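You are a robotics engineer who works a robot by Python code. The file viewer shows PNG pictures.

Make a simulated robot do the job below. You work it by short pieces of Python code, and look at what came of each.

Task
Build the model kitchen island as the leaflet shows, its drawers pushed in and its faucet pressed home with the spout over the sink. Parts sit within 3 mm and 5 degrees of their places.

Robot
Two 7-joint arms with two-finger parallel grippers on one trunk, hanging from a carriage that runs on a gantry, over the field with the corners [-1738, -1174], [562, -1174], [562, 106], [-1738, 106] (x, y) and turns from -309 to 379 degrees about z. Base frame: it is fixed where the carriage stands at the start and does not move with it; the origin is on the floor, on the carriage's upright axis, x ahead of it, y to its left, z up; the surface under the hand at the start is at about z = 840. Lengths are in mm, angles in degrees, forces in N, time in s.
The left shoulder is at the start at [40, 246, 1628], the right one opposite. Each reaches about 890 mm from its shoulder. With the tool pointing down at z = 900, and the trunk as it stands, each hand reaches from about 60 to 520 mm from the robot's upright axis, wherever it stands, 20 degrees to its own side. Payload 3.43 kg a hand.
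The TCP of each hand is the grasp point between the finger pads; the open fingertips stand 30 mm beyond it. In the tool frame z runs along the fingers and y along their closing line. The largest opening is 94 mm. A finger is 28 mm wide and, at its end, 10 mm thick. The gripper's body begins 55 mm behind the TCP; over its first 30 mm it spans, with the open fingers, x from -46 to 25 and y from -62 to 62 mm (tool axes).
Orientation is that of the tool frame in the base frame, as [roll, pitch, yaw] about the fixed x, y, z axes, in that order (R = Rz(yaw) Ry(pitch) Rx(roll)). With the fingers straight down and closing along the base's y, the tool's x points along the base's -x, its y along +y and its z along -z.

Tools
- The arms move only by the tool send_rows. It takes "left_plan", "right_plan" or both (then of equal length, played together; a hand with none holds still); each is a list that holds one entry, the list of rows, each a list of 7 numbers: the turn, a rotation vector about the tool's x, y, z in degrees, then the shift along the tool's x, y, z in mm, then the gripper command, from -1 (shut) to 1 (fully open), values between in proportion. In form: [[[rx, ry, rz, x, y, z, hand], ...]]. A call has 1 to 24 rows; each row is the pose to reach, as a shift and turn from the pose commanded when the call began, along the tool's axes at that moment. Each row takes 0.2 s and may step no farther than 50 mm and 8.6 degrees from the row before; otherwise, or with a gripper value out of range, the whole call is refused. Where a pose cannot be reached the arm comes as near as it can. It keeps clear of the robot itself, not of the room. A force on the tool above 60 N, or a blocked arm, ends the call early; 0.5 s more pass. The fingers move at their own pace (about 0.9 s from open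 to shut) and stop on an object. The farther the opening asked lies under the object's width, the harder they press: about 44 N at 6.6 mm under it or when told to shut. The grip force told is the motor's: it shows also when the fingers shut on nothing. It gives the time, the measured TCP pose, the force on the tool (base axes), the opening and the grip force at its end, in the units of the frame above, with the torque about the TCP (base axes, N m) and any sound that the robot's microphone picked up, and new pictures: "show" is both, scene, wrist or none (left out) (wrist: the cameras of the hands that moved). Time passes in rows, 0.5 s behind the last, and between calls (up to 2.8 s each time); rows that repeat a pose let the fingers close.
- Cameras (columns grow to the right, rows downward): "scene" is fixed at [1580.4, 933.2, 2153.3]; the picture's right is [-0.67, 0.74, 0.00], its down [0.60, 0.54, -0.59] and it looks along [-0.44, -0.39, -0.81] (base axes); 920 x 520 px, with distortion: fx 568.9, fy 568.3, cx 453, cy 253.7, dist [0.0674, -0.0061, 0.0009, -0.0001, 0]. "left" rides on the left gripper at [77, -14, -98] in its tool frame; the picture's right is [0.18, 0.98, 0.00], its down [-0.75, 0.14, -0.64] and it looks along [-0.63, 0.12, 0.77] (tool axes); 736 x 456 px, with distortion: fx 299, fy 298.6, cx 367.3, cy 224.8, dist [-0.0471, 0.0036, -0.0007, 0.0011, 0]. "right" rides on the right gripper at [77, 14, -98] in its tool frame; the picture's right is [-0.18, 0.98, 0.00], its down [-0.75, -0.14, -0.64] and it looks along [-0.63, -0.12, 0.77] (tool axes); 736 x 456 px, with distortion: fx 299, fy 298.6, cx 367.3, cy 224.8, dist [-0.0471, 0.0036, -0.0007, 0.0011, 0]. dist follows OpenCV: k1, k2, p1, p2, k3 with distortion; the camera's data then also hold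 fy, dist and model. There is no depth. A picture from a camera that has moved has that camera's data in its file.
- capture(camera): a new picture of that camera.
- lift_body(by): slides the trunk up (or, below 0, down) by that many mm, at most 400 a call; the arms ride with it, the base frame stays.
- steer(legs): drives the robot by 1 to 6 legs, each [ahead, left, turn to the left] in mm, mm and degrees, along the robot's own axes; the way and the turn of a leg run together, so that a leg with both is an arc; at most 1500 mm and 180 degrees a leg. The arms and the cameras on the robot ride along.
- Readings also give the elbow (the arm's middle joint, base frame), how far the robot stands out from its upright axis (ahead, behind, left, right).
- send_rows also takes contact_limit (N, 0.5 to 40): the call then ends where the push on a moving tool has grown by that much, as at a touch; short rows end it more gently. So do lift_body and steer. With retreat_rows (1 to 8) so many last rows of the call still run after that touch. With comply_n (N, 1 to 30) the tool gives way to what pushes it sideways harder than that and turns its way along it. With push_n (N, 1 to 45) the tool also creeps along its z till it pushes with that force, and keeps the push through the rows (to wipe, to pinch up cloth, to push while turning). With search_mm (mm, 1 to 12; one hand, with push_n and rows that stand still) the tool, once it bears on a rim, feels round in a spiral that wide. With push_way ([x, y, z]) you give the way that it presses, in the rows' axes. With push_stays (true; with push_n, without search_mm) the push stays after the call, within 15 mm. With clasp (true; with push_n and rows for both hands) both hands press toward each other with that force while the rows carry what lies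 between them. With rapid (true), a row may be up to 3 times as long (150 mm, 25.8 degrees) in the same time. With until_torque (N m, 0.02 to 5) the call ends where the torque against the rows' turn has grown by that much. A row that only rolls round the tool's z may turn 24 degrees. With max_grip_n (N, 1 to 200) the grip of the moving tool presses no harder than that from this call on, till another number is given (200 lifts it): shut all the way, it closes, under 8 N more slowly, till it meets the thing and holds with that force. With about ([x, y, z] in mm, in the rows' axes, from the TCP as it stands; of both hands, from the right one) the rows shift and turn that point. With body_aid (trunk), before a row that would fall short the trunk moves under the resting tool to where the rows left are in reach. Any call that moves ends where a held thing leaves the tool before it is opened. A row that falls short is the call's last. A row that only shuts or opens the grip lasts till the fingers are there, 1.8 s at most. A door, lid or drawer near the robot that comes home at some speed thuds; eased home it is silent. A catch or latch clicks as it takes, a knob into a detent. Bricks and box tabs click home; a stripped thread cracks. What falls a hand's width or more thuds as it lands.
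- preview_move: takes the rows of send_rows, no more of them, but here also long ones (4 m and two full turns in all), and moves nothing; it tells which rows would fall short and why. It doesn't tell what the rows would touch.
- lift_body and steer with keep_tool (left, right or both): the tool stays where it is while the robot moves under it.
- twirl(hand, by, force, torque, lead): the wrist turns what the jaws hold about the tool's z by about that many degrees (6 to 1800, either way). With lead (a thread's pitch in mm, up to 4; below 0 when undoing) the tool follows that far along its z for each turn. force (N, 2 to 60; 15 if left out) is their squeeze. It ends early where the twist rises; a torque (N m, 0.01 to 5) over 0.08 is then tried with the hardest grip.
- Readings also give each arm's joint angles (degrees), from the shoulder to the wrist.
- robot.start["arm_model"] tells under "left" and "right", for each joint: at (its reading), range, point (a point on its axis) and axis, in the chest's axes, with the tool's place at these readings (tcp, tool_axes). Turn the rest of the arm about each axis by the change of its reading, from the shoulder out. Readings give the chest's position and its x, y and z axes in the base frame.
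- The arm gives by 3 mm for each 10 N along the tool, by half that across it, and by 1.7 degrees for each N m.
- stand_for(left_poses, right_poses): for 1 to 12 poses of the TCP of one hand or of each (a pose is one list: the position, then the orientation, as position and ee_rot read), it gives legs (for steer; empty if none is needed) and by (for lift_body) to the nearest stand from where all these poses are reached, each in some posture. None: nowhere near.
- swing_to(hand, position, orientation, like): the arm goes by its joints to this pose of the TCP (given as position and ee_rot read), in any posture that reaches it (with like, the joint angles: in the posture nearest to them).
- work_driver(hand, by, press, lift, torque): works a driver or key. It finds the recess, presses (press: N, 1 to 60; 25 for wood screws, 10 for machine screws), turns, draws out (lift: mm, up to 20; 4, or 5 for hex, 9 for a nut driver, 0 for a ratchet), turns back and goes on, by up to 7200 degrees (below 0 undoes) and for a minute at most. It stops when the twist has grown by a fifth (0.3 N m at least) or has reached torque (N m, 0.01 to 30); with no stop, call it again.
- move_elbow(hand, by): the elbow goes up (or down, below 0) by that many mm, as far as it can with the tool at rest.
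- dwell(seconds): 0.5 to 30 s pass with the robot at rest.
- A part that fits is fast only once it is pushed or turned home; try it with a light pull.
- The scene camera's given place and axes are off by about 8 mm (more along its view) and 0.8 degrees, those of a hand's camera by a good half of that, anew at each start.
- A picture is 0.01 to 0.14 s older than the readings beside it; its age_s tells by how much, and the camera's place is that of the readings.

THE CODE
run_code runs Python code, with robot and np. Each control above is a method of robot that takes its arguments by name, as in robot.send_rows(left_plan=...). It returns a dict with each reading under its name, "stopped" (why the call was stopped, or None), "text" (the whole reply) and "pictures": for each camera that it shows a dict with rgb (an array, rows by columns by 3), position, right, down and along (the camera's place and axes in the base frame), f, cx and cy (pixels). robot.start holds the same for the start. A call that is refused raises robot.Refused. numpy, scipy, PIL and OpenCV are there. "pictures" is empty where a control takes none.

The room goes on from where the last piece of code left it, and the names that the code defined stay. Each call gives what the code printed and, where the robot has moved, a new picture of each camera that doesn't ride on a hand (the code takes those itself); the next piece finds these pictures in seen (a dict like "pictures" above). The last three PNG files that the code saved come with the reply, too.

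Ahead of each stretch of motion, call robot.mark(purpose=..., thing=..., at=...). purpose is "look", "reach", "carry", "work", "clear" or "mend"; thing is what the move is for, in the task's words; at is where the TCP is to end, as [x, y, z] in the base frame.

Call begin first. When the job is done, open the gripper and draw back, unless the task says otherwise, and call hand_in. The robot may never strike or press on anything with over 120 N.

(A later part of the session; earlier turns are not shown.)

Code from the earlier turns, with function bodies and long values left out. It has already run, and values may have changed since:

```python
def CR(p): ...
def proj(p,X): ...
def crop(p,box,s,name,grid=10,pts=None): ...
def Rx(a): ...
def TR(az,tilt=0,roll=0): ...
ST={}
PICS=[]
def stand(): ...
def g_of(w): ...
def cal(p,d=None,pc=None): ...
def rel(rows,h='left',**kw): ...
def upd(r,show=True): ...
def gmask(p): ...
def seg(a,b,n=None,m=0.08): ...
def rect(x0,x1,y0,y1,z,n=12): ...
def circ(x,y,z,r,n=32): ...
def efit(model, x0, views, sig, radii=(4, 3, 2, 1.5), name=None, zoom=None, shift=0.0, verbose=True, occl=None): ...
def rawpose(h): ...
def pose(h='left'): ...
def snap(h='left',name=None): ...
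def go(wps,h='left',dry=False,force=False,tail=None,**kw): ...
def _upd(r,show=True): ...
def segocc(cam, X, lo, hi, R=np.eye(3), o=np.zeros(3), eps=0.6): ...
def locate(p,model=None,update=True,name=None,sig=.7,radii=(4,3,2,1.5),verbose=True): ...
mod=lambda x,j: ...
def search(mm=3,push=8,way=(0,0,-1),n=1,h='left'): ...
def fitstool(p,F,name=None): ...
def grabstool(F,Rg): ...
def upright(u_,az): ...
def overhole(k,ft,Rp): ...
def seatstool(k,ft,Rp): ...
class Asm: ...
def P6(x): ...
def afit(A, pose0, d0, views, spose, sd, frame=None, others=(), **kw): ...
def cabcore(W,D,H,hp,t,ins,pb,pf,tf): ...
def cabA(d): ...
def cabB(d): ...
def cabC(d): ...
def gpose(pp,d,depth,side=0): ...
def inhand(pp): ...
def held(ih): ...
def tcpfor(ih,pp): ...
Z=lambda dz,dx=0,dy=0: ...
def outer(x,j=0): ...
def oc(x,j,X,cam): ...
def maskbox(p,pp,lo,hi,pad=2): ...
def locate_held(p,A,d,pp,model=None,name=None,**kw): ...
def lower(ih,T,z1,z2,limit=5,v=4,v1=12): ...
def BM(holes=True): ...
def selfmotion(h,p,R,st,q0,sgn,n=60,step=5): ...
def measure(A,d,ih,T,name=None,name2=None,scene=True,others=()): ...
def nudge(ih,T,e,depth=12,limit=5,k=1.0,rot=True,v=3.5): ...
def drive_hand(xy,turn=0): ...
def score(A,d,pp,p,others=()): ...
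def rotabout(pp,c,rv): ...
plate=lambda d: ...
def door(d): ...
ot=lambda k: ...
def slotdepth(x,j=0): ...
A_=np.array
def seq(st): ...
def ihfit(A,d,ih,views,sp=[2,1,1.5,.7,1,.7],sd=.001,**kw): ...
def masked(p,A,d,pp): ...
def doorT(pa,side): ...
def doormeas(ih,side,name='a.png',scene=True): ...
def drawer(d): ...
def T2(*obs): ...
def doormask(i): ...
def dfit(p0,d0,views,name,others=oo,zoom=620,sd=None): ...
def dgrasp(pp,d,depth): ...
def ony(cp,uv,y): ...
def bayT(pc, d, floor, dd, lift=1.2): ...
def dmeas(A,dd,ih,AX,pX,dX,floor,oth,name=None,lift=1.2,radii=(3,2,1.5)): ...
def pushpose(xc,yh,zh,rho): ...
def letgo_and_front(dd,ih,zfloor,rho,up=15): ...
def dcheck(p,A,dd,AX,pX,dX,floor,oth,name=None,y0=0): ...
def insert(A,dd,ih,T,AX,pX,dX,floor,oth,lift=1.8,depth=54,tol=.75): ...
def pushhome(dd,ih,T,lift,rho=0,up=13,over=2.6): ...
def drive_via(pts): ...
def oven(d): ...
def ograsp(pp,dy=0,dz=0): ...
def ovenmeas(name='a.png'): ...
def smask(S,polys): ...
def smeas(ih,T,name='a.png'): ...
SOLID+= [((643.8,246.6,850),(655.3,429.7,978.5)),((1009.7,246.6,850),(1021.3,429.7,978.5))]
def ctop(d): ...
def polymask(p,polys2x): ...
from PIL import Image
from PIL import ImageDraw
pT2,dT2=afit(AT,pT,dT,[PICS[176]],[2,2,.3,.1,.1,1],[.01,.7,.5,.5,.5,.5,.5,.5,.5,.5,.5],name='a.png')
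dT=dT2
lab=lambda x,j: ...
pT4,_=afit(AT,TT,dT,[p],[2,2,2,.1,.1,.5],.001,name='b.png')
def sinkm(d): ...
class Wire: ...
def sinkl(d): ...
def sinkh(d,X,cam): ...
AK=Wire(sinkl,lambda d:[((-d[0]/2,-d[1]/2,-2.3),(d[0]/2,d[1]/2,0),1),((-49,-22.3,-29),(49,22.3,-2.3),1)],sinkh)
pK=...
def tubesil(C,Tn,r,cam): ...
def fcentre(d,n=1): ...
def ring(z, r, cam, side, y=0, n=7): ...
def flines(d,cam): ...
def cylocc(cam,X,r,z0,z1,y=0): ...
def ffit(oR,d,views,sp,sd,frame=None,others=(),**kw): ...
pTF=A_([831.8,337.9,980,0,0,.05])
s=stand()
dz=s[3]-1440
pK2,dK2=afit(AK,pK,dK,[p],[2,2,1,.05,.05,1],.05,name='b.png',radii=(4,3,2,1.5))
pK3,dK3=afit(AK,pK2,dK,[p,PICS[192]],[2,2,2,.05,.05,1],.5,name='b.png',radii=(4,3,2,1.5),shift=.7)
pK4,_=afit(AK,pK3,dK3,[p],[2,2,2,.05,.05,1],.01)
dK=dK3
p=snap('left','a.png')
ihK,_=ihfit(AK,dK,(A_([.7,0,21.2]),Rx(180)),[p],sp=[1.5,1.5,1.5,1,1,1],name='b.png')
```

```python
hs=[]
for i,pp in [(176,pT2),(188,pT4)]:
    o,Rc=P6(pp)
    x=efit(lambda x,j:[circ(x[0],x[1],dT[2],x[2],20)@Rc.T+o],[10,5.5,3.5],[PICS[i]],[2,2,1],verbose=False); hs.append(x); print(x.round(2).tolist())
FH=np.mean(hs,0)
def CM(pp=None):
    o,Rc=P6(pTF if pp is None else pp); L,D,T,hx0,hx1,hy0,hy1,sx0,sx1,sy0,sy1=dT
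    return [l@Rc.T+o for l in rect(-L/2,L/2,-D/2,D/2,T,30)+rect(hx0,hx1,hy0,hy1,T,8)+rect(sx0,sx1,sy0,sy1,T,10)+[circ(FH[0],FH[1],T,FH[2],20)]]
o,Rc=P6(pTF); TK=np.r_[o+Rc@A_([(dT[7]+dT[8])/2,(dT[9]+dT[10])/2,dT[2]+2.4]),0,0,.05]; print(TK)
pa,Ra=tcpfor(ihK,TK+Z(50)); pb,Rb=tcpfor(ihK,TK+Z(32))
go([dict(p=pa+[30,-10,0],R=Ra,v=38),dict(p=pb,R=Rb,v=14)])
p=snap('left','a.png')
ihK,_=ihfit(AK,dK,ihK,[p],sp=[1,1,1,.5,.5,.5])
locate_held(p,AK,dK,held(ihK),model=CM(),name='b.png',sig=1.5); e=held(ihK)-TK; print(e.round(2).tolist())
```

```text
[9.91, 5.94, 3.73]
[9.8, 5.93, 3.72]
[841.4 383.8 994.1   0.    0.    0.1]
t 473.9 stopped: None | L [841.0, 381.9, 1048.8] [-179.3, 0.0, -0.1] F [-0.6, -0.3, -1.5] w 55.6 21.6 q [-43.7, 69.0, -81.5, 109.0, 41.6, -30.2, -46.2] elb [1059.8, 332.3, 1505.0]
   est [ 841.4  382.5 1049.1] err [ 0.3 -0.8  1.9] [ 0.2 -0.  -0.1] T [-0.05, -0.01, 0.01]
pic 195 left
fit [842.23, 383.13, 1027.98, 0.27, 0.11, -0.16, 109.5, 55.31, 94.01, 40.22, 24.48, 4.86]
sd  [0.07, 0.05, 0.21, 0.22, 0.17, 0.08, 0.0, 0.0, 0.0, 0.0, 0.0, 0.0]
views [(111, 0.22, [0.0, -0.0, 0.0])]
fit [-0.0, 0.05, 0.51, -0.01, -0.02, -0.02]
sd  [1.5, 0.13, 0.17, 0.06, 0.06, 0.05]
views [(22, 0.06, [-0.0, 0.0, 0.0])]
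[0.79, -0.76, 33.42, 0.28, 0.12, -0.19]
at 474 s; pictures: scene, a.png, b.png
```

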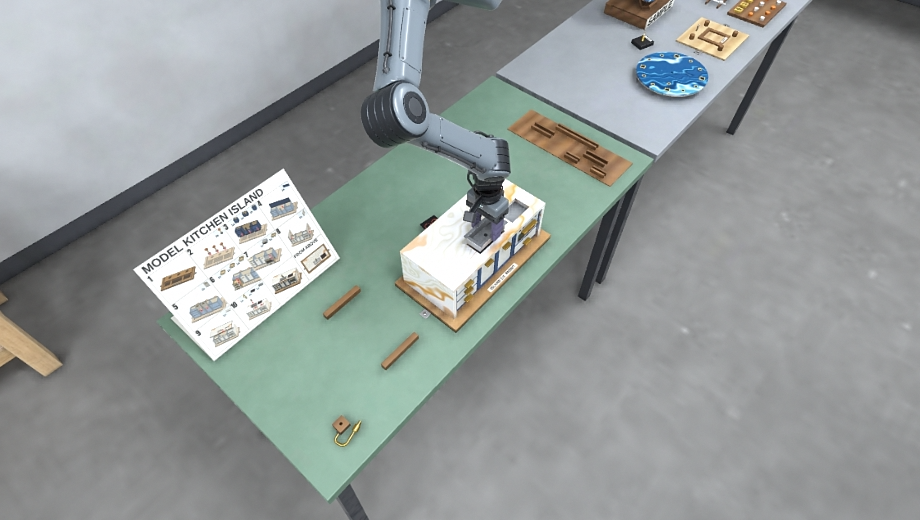

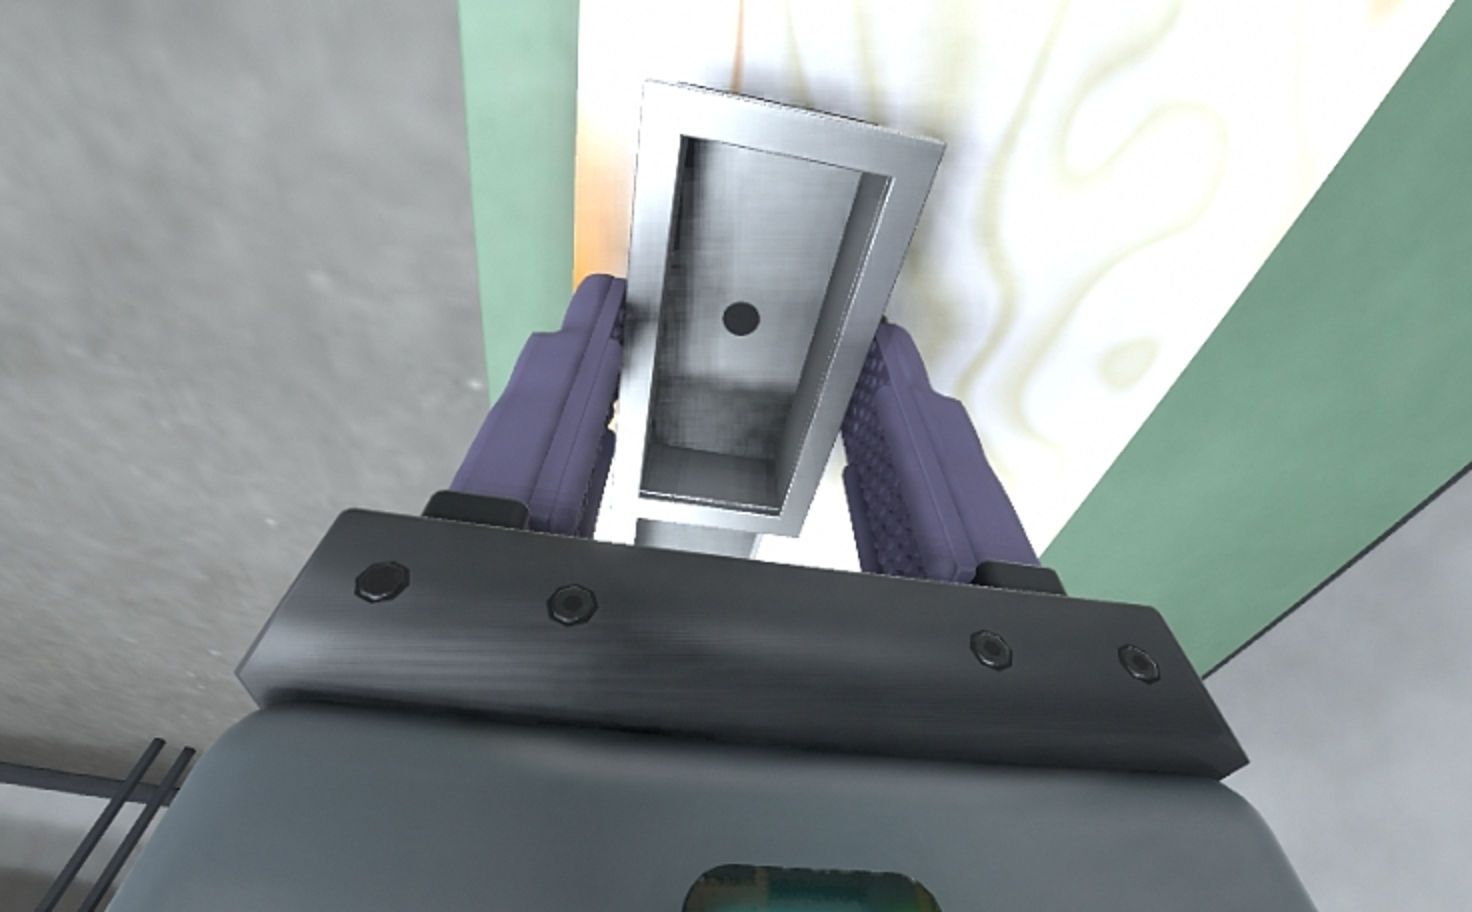

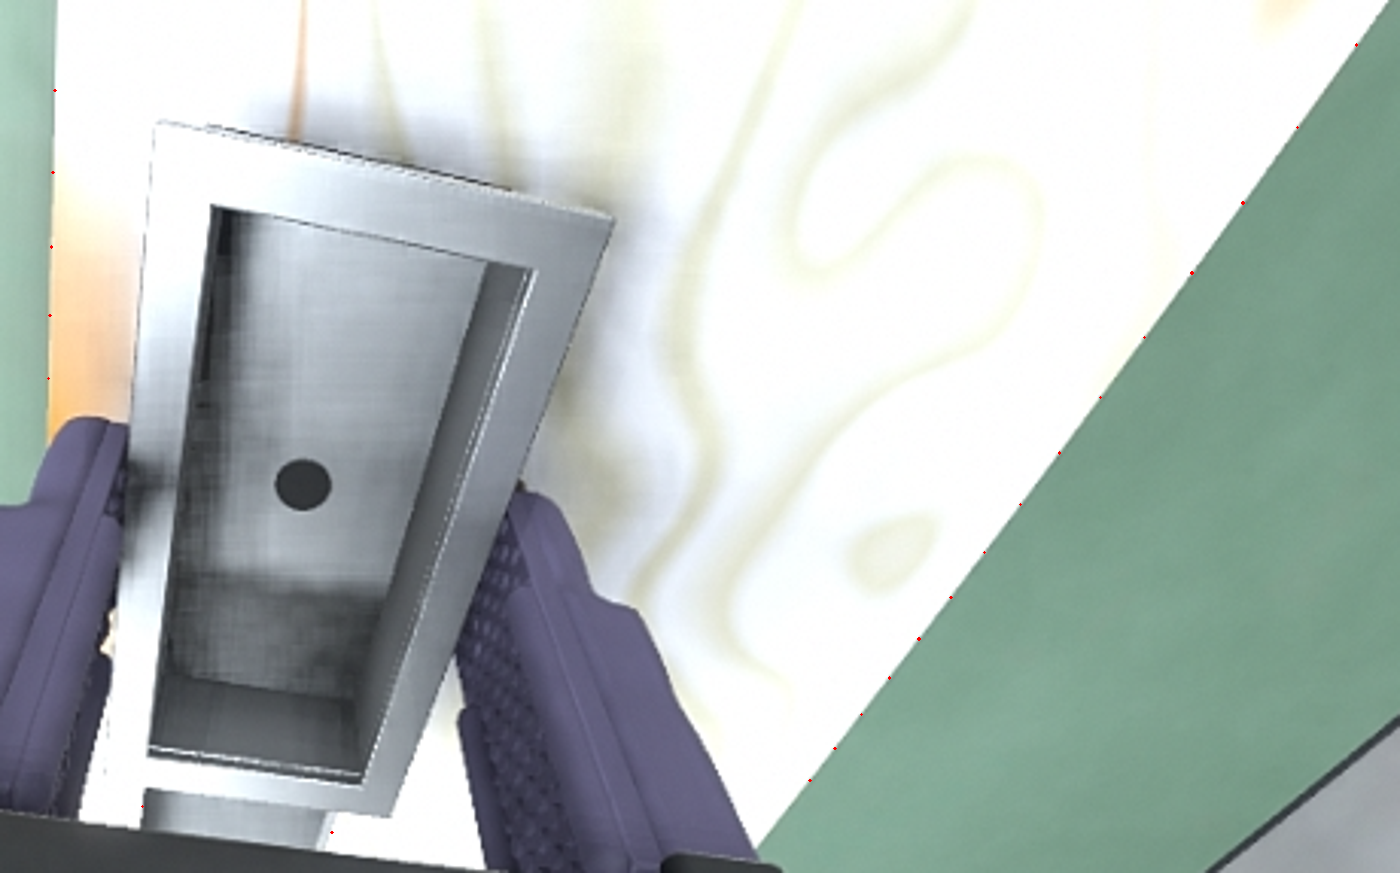

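```python
import cv2
from scipy.ndimage import map_coordinates, gaussian_filter
def rectify(p,pp,xs,ys,mask=None):
    o,Rc=P6(pp); X,Y=np.meshgrid(xs,ys); P=np.c_[X.ravel(),Y.ravel(),np.full(X.size,dT[2])]@Rc.T+o
    c=cal(p); uv=proj(c,P); H,W=p['rgb'].shape[:2]; rgb=p['rgb'].astype(float)
    g=np.log(rgb[...,0]+rgb[...,1]+2)-np.log(2*rgb[...,2]+2)
    m=(gmask(p)|(0 if mask is None else mask))>0; m=cv2.dilate(m.astype(np.uint8),np.ones((9,9),np.uint8))
    cc=(P-c['position'])@CR(c).T
    ok=(uv[:,0]>2)&(uv[:,0]<W-3)&(uv[:,1]>2)&(uv[:,1]<H-3)&(cc[:,2]>20)&(np.hypot(cc[:,0],cc[:,1])<1.7*cc[:,2])&(map_coordinates(m,uv[:,::-1].T,order=0)==0)
    L,D,T,hx0,hx1,hy0,hy1,sx0,sx1,sy0,sy1=dT; x,y=X.ravel(),Y.ravel()
    ok&=(abs(y)<D/2-4)&(abs(x)<L/2-4)&~((x>sx0-8)&(x<sx1+8)&(y>sy0-8)&(y<sy1+8))&~((x>hx0-8)&(x<hx1+8)&(y>hy0-8)&(y<hy1+8))&(np.hypot(x-FH[0],y-FH[1])>7)
    v=map_coordinates(g,uv[:,::-1].T,order=1).reshape(X.shape); ok=ok.reshape(X.shape).astype(float)
    sm=lambda s:gaussian_filter(v*ok,s)/(gaussian_filter(ok,s)+1e-6)
    return sm(1.2)-sm(8),ok
def texshift(p,mask=None,ref=188,pref=None,name=None):
    xs=np.arange(-185,185,.5); ys=np.arange(-90,90,.5)
    a,ma=rectify(PICS[ref],pT4 if pref is None else pref,xs,ys); b,mb=rectify(p,pTF,xs,ys,mask)
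    from scipy.ndimage import shift as sh
    from scipy.optimize import minimize
    def f(s):
        bb=sh(b,-2*s[::-1],order=1); m=(sh(mb,-2*s[::-1],order=1)>.99)&(ma>0)
        return -(a[m]*bb[m]).sum()/np.sqrt((a[m]**2).sum()*(bb[m]**2).sum()+1e-12)
    r=minimize(f,[.13,.13],method='Nelder-Mead',options=dict(initial_simplex=[[.1,.1],[1.6,.1],[.1,1.6]],xatol=.03))
    if name: Image.fromarray(np.clip(128+1500*np.vstack([a*ma,b*mb]),0,255).astype(np.uint8)).resize((1480,1440)).save(name)
    print('marble seen shifted by',r.x.round(2).tolist(),'ncc',round(-r.fun,2)); return r.x
def hmask(p,A,d,pp):
    m=np.zeros(p['rgb'].shape[:2],np.uint8)
    for lo,hi,_ in A.fn(d): m|=maskbox(p,pp,lo,hi)
    return m
sx=texshift(p,hmask(p,AK,dK,held(ihK)),name='a.png')
crop(p,(310,30,480,90),10,'b.png',pts=proj(cal(p),seg(P6(pTF)[0]+[dT[8],dT[9],dT[2]],P6(pTF)[0]+[dT[8],dT[10],dT[2]],8)))
```

```text
marble seen shifted by [-0.21, 0.24] ncc 0.86
at 474 s; pictures: a.png, b.png
```

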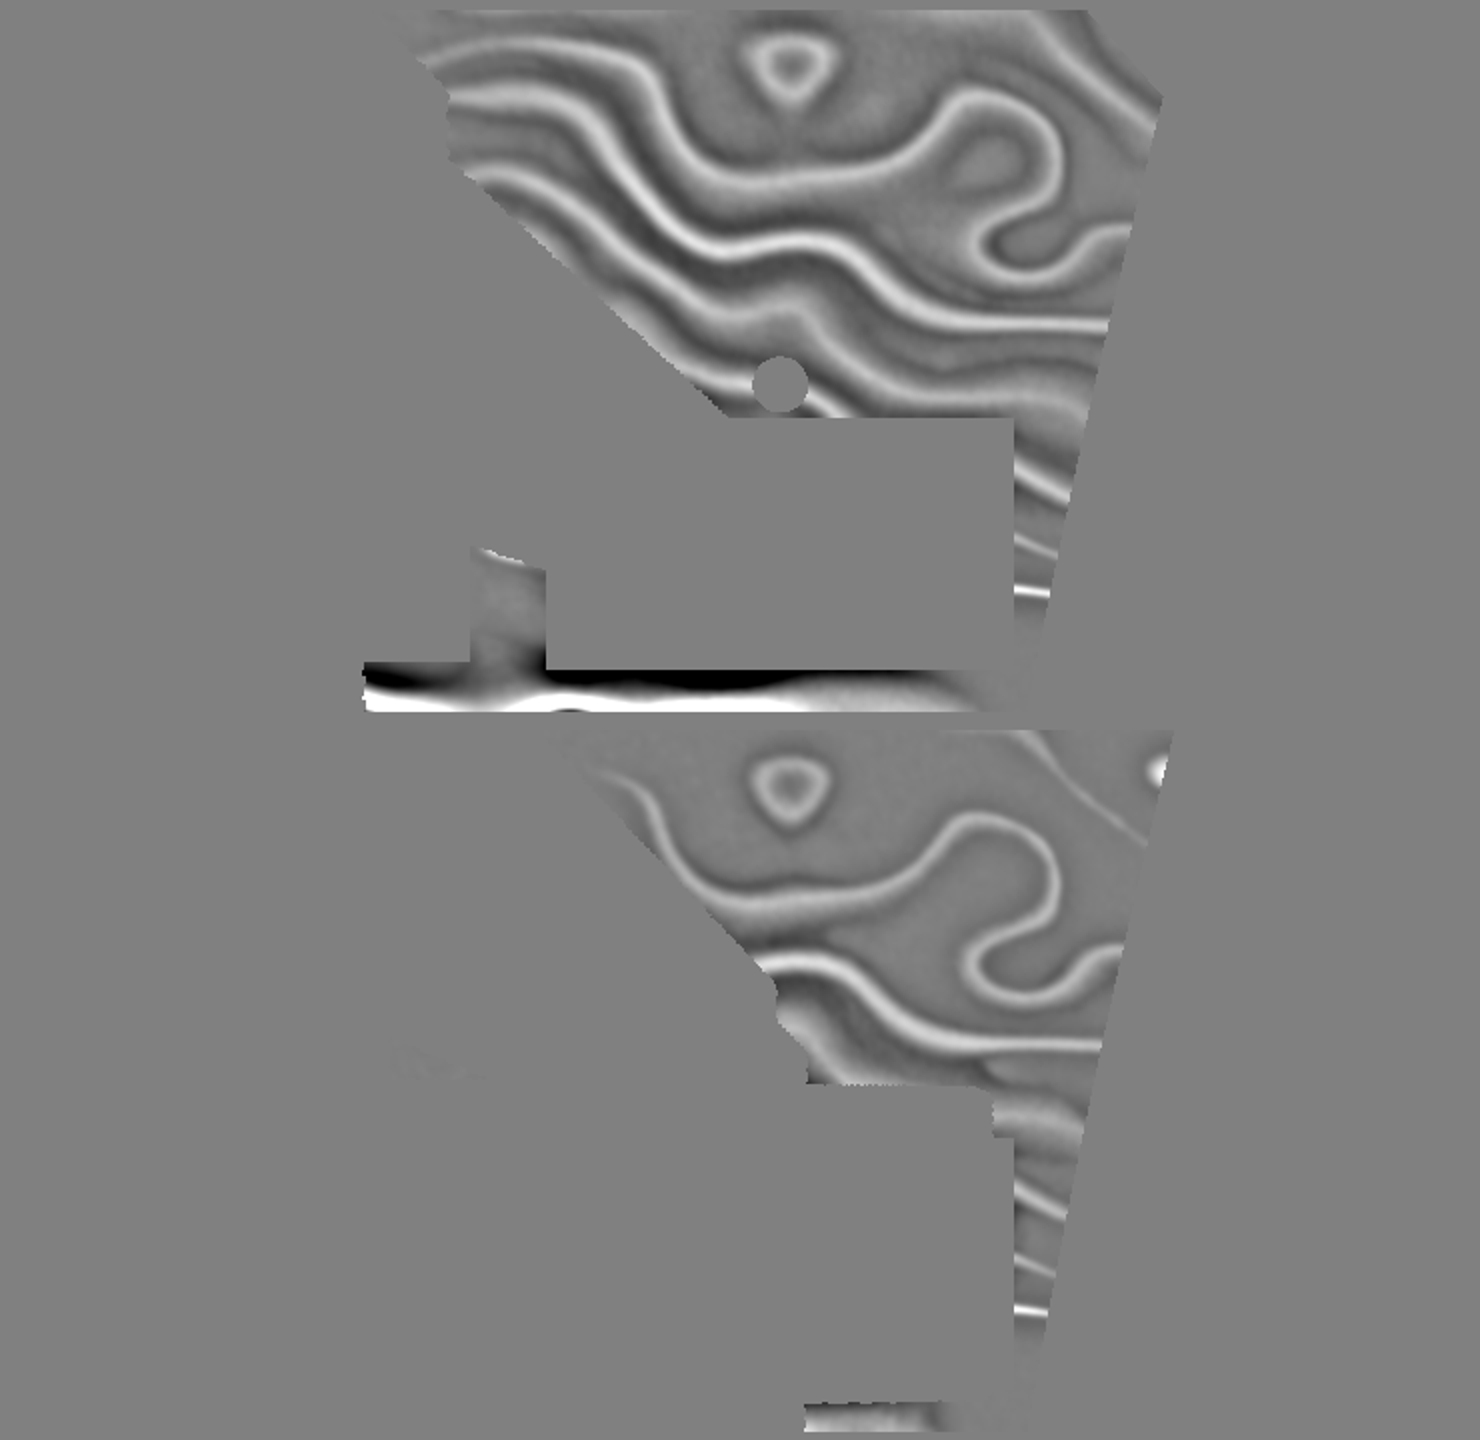

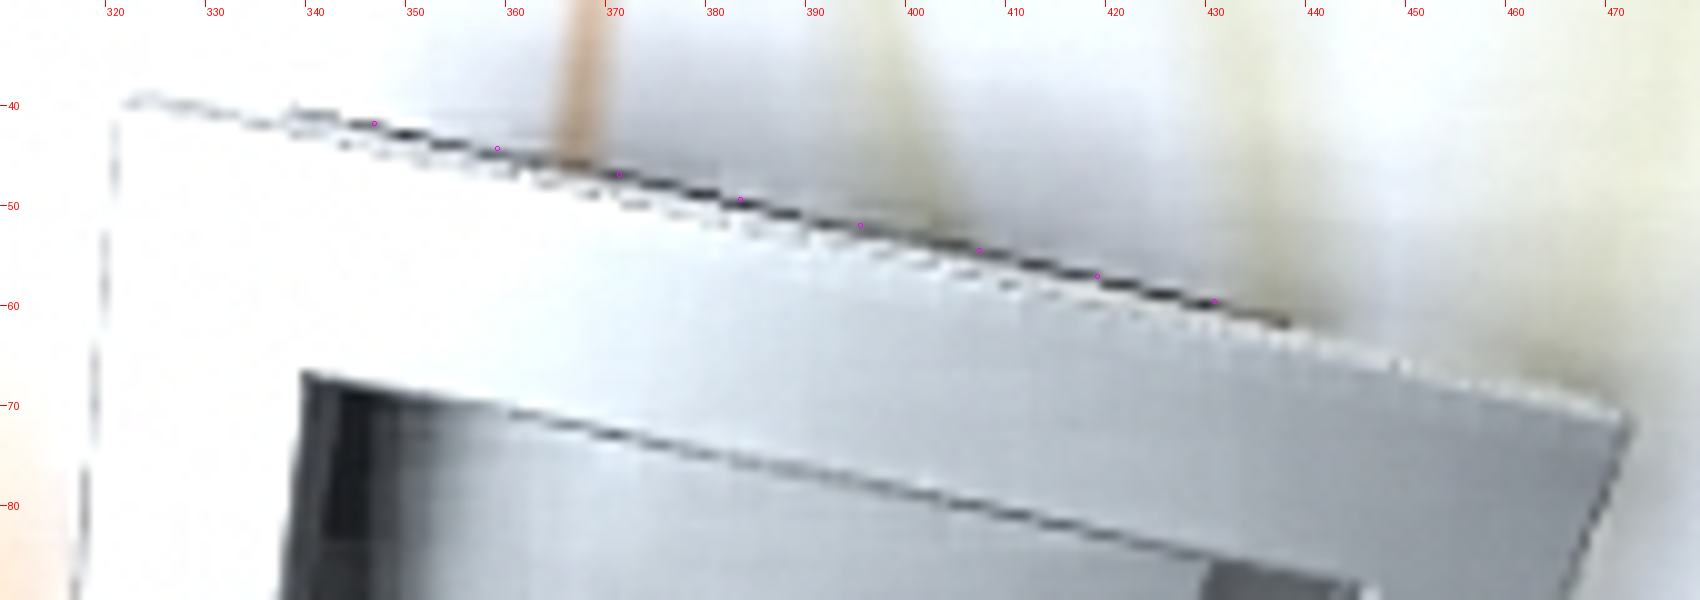

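```python
r,e=nudge(ihK,TK,[.9,-.85],depth=-6.0,limit=3,v=4.5)
p=snap('left','a.png')
ihK,_=ihfit(AK,dK,ihK,[p],sp=[1,1,1,.5,.5,.5])
locate_held(p,AK,dK,held(ihK),model=CM(),sig=1.5); e=held(ihK)-TK; print(e.round(2).tolist()); sx=texshift(p,hmask(p,AK,dK,held(ihK)))
```

```text
t 475.6 stopped: stopped in row 6 (left hand): the force on the tool changed by as much as was asked; the commanded pose now lies on the row's line, as far along as the tool got | L [838.6, 384.3, 1039.5] [-179.8, -0.1, 0.2] F [0.6, -1.5, -0.8] w 55.6 21.4 q [-43.5, 67.6, -81.2, 107.0, 41.3, -29.6, -45.8] elb [1053.3, 334.4, 1498.7]
   est [ 839.3  384.4 1039.7] err [-1.1  0.9 18.5] [-0.2 -0.   0. ] T [-0.09, 0.0, -0.11]
   held-target [-1.2, 0.96, 24.51, -0.15, -0.04, 0.0]
pic 196 left
fit [840.22, 384.82, 1018.53, -0.1, 0.24, 0.07, 109.5, 55.31, 94.01, 40.22, 24.48, 4.86]
sd  [0.07, 0.05, 0.2, 0.23, 0.17, 0.08, 0.0, 0.0, 0.0, 0.0, 0.0, 0.0]
views [(111, 0.24, [-0.0, 0.0, -0.0])]
fit [0.0, 0.24, -0.38, 0.0, -0.0, 0.01]
sd  [1.5, 0.12, 0.16, 0.06, 0.05, 0.05]
views [(22, 0.03, [0.0, 0.0, -0.0])]
[-1.22, 0.73, 24.85, -0.1, 0.24, 0.01]
marble seen shifted by [-1.1, 0.17] ncc 0.91
at 476 s; pictures: scene, a.png
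```

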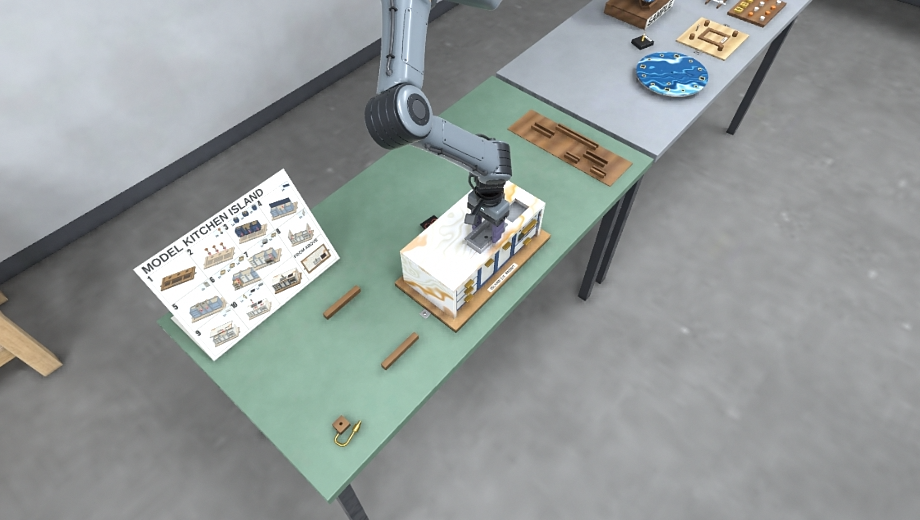

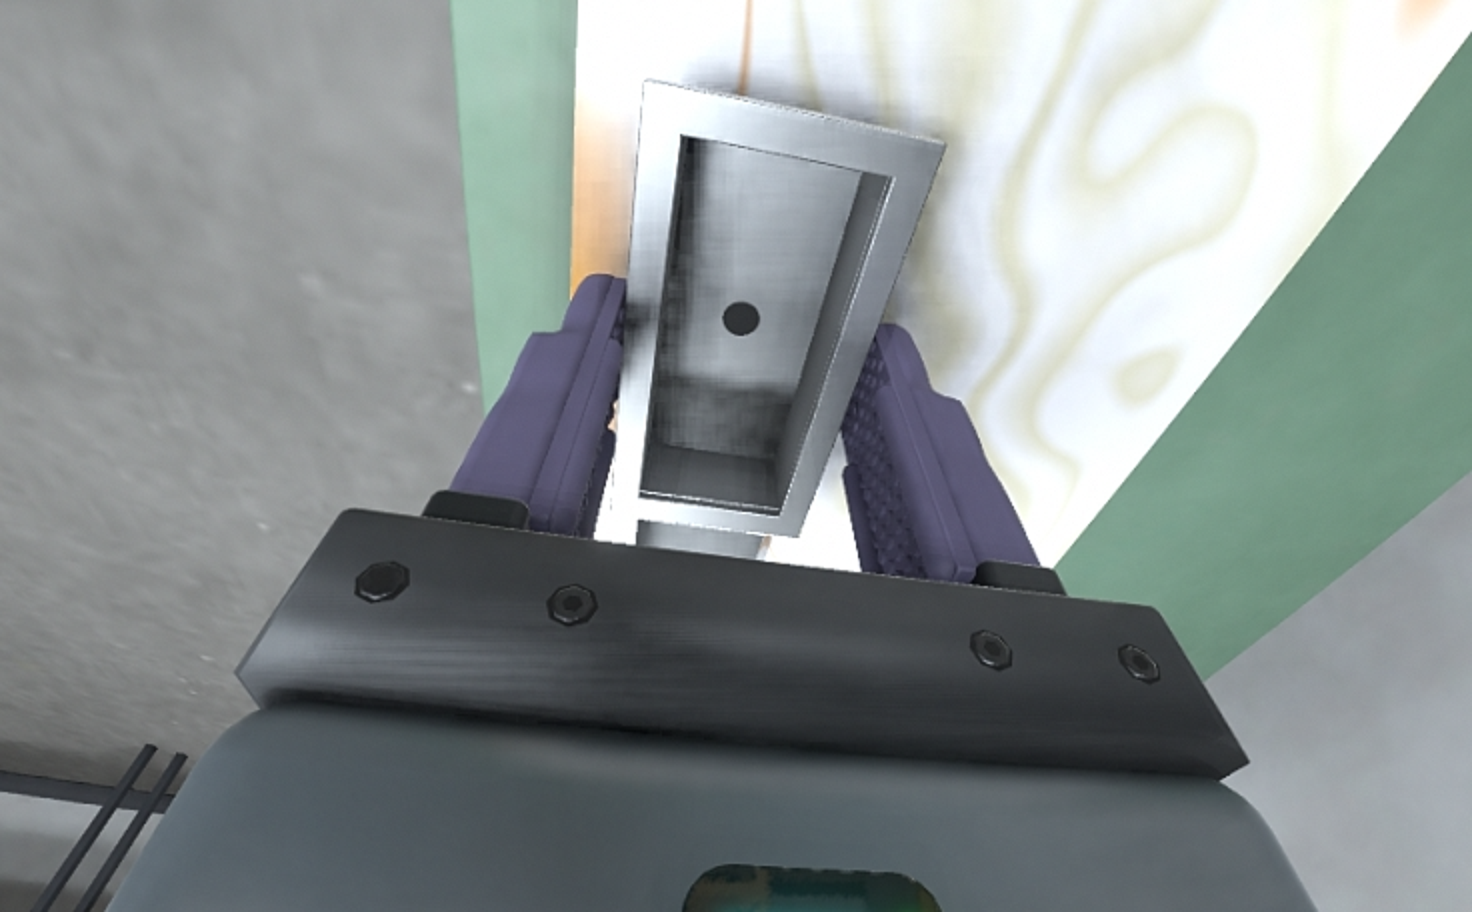

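```python
TK2=TK.copy(); TK2[5]=-.05
r,e=nudge(ihK,TK2,[-.1,.7],depth=-6.0,limit=3.5,v=4)
p=snap('left','a.png')
ihK,_=ihfit(AK,dK,ihK,[p],sp=[1,1,1,.5,.5,.5])
locate_held(p,AK,dK,held(ihK),model=CM(),sig=1.5); e=held(ihK)-TK; print(e.round(2).tolist()); sx=texshift(p,hmask(p,AK,dK,held(ihK)))
```

```text
t 478.1 stopped: stopped in row 8 (left hand): the force on the tool changed by as much as was asked; the commanded pose now lies on the row's line, as far along as the tool got | L [839.5, 383.1, 1021.7] [-179.7, 0.0, 0.4] F [1.0, 0.2, 0.4] w 55.6 21.7 q [-42.3, 65.7, -80.5, 103.9, 38.8, -29.0, -44.1] elb [1045.3, 339.0, 1489.5]
   est [ 840.   384.1 1022. ] err [0.6 0.7 0.8] [-0.   0.3  0.2] T [-0.04, -0.03, -0.02]
   held-target [-0.63, 0.72, 6.78, -0.03, 0.35, 0.25]
pic 197 left
fit [840.65, 384.53, 1000.64, -0.02, 0.17, 0.23, 109.5, 55.31, 94.01, 40.22, 24.48, 4.86]
sd  [0.07, 0.06, 0.2, 0.22, 0.16, 0.09, 0.0, 0.0, 0.0, 0.0, 0.0, 0.0]
views [(109, 0.23, [-0.0, -0.0, -0.0])]
fit [-0.0, 0.17, -0.5, 0.0, -0.01, -0.01]
sd  [1.5, 0.12, 0.15, 0.06, 0.06, 0.06]
views [(16, 0.04, [-0.0, 0.0, -0.0])]
[-0.78, 0.52, 7.09, -0.02, 0.18, 0.18]
marble seen shifted by [-0.51, -0.0] ncc 0.94
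at 478 s; pictures: scene, a.png
```

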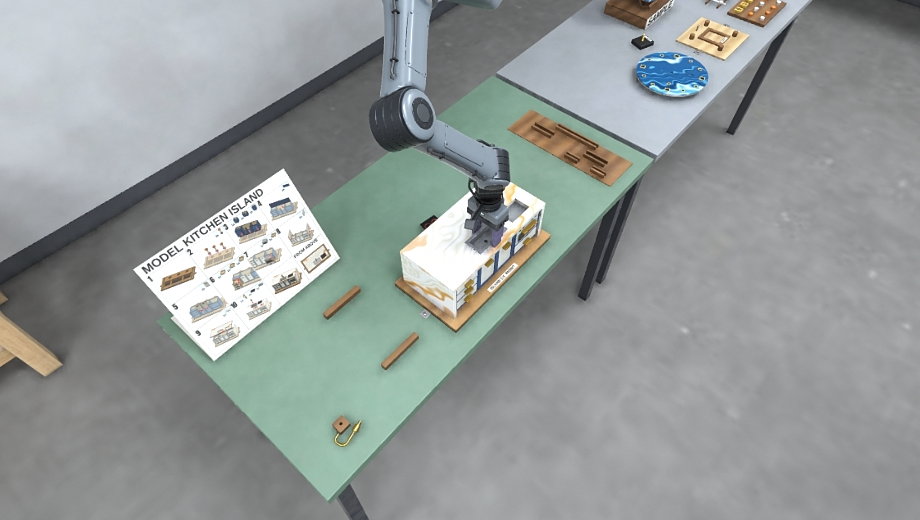

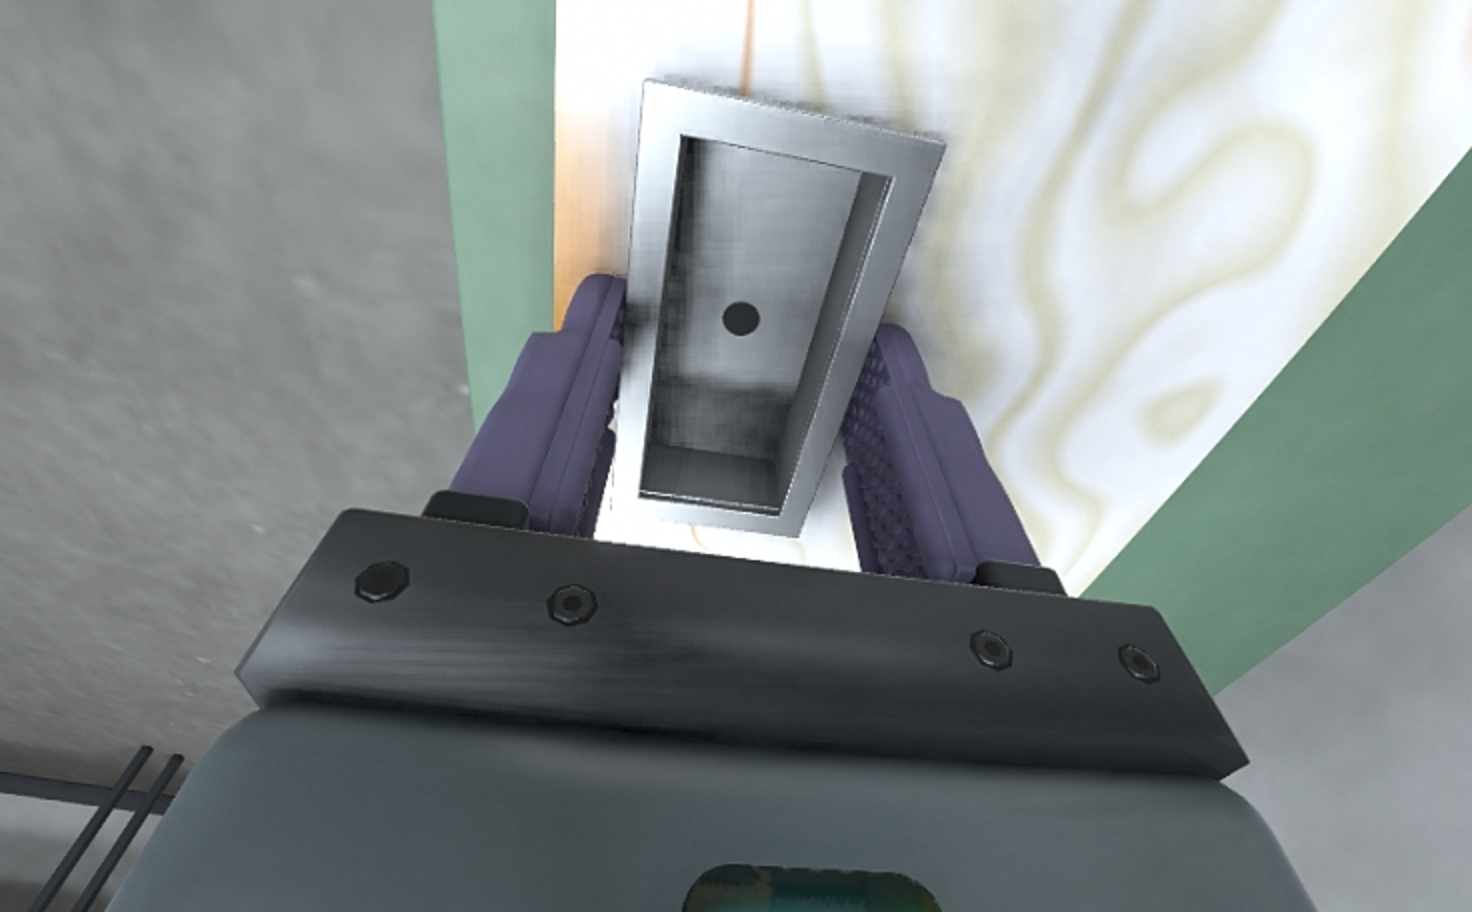

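```python
robot.mark(purpose='clear',thing='sink',at=[840,384,1062])
t,R=pose()
go([dict(p=t+[0,0,1],g=g_of(68),n=2),dict(p=t+[0,0,42],v=16)])
p=snap('left','a.png')
q=dict(p); locate_held(p,AK,dK,TK,model=CM(),sig=1.5); sx=texshift(p,hmask(p,AK,dK,TK))
pKf,_=afit(AK,TK,dK,[p],[2,2,4,1,1,1],.001,name='b.png',radii=(5,3,2,1.5)); print((pKf-TK).round(2).tolist())
```

```text
t 479.8 stopped: None | L [840.4, 384.6, 1064.5] [-179.6, 0.1, 0.2] F [-0.2, -0.6, -0.3] w 68.6 0.1 q [-45.5, 70.3, -81.9, 111.3, 44.5, -29.8, -47.7] elb [1063.7, 330.5, 1511.5]
   est [ 840.4  384.1 1064.2] err [ 0.4  0.2 -0.2] [ 0.1  0.  -0.1] T [0.01, 0.0, -0.01]
pic 198 left
fit [-0.7, -0.32, -0.03, -0.02, -0.02, -0.04]
sd  [0.16, 0.11, 0.16, 0.06, 0.06, 0.05]
views [(57, 0.05, [-0.0, -0.0, -0.0])]
marble seen shifted by [0.09, 0.01] ncc 0.74
fit [841.76, 384.27, 995.7, -0.15, -0.25, 0.18, 109.5, 55.31, 94.01, 40.22, 24.48, 4.86]
sd  [0.08, 0.06, 0.3, 0.3, 0.24, 0.1, 0.0, 0.0, 0.0, 0.0, 0.0, 0.0]
views [(128, 0.24, [0.0, 0.0, 0.0])]
[0.32, 0.43, 1.64, -0.15, -0.25, 0.13]
at 480 s; pictures: scene, a.png, b.png
```

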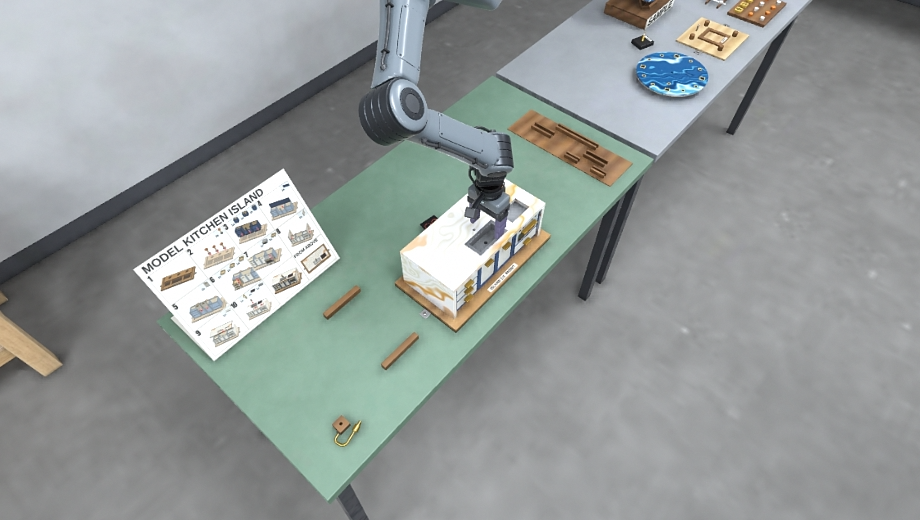

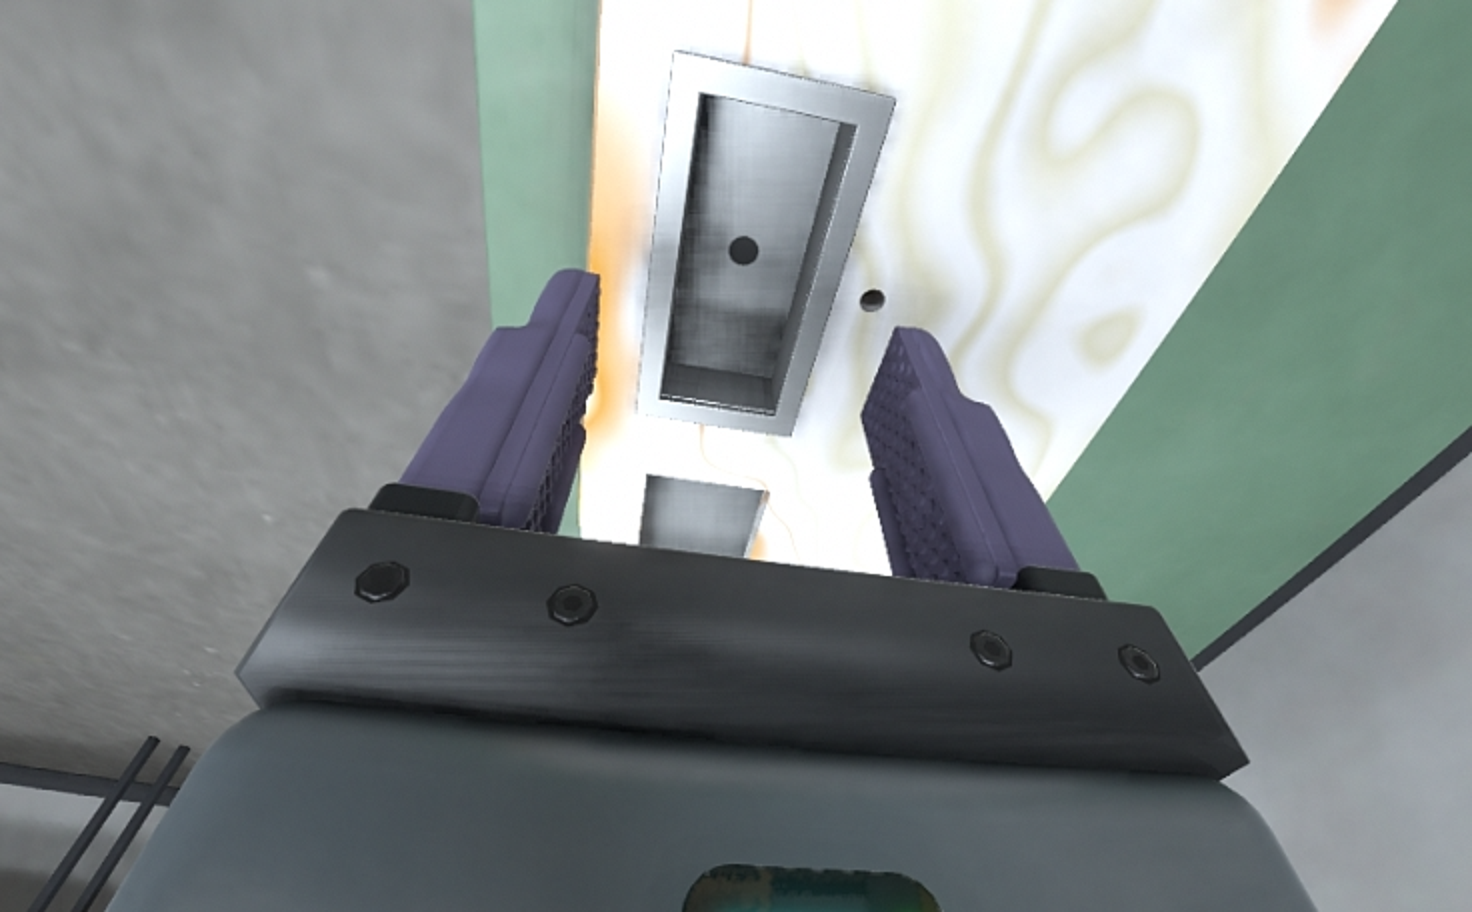

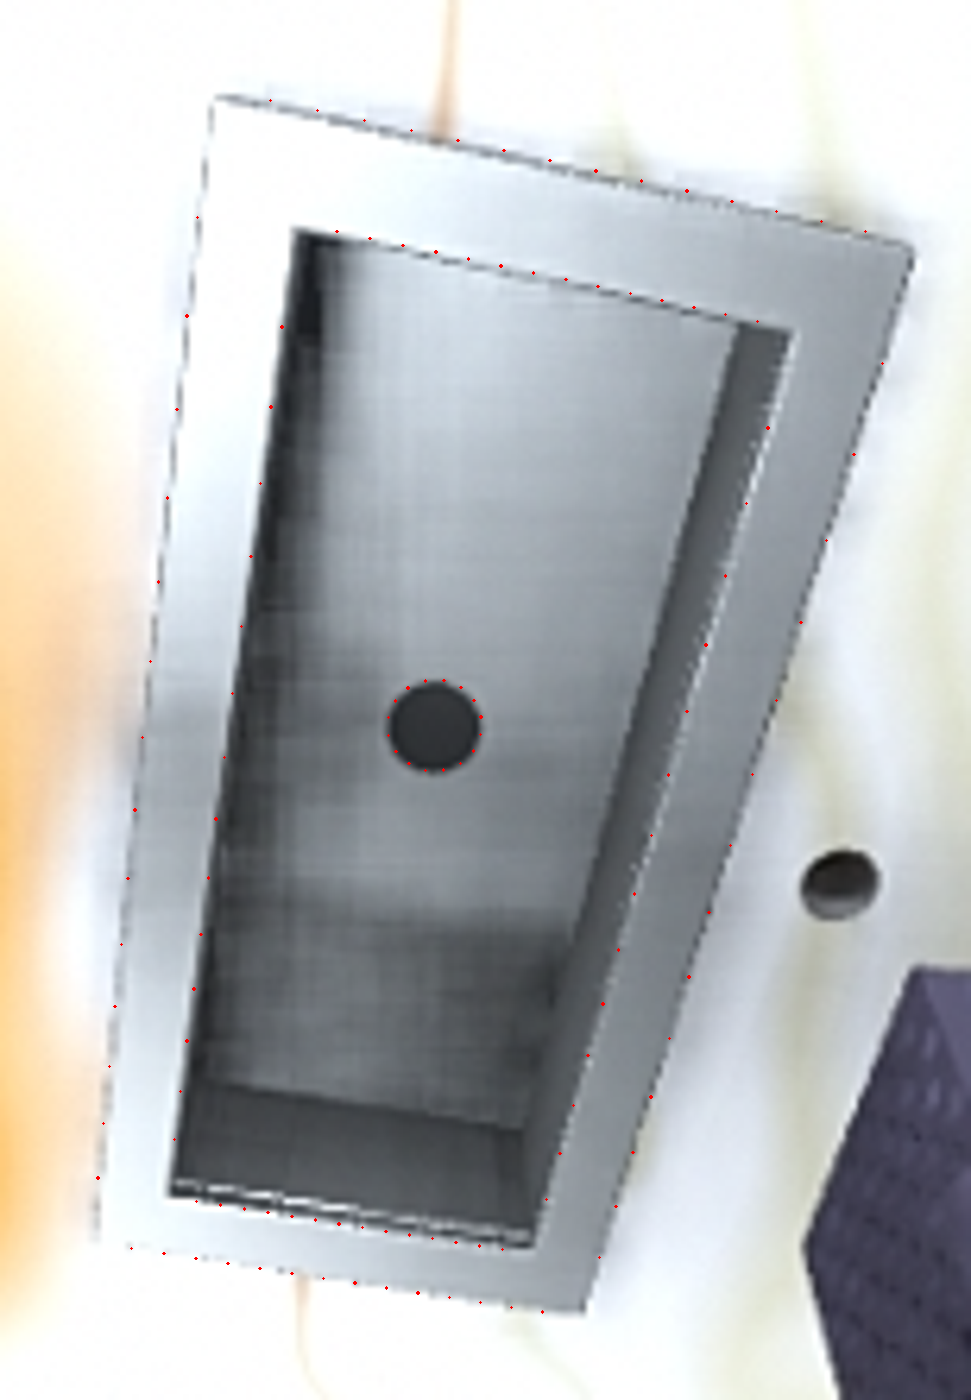

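```python
SOLID.append((A_([786,356,992]),A_([897,412,995.5])))
cand=[]
for i,p in enumerate(PICS):
    if p.get('cam')!='left' or 'tcp' not in p: continue
    c=cal(p); X=A_([[820,180,852.]]); uv=proj(c,X)[0]; cc=(X[0]-c['position'])@CR(c).T
    if cc[2]>20 and np.hypot(cc[0],cc[1])<1.5*cc[2] and 40<uv[0]<696 and 30<uv[1]<420 and not gmask(p)[int(uv[1]),int(uv[0])]:
        d=c['position']-X[0]; cand.append((i,round(np.linalg.norm(d)),round(np.degrees(np.arcsin(d[2]/np.linalg.norm(d)))),uv.round().tolist()))
cand.sort(key=lambda r:r[1]); print(cand[:30])
W=Image.new('RGB',(1800,1350),'white')
for k,(i,dist,el,uv) in enumerate(cand[:12]):
    r=int(299*62/dist); u,v=map(int,uv); im=Image.fromarray(PICS[i]['rgb']).crop((u-r,v-r,u+r,v+r)).resize((450,450),Image.BICUBIC); ImageDraw.Draw(im).text((4,4),str(i),fill=(255,0,255)); W.paste(im,(450*(k%4),450*(k//4)))
W.save('a.png')
```

```text
[(37, 229, 45, [573.0, 193.0]), (36, 240, 47, [558.0, 196.0]), (46, 266, 54, [132.0, 34.0]), (85, 295, 60, [176.0, 47.0]), (83, 297, 61, [176.0, 44.0]), (81, 302, 61, [184.0, 44.0]), (87, 304, 62, [183.0, 45.0]), (38, 311, 55, [508.0, 139.0]), (56, 317, 43, [175.0, 203.0]), (54, 321, 44, [176.0, 196.0]), (35, 322, 61, [472.0, 228.0]), (52, 323, 44, [181.0, 197.0]), (50, 335, 46, [184.0, 189.0]), (106, 340, 45, [58.0, 65.0]), (197, 359, 48, [568.0, 155.0]), (41, 361, 35, [597.0, 237.0]), (107, 367, 49, [92.0, 55.0]), (186, 369, 43, [606.0, 162.0]), (184, 370, 43, [607.0, 164.0]), (196, 372, 50, [560.0, 146.0]), (180, 374, 44, [601.0, 162.0]), (182, 374, 44, [602.0, 162.0]), (195, 378, 51, [556.0, 144.0]), (58, 387, 53, [217.0, 155.0]), (139, 387, 22, [144.0, 161.0]), (140, 387, 22, [145.0, 162.0]), (198, 391, 52, [550.0, 138.0]), (188, 400, 48, [581.0, 143.0]), (105, 412, 54, [132.0, 41.0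]), (40, 416, 45, [556.0, 188.0])]
at 480 s; pictures: a.png
```

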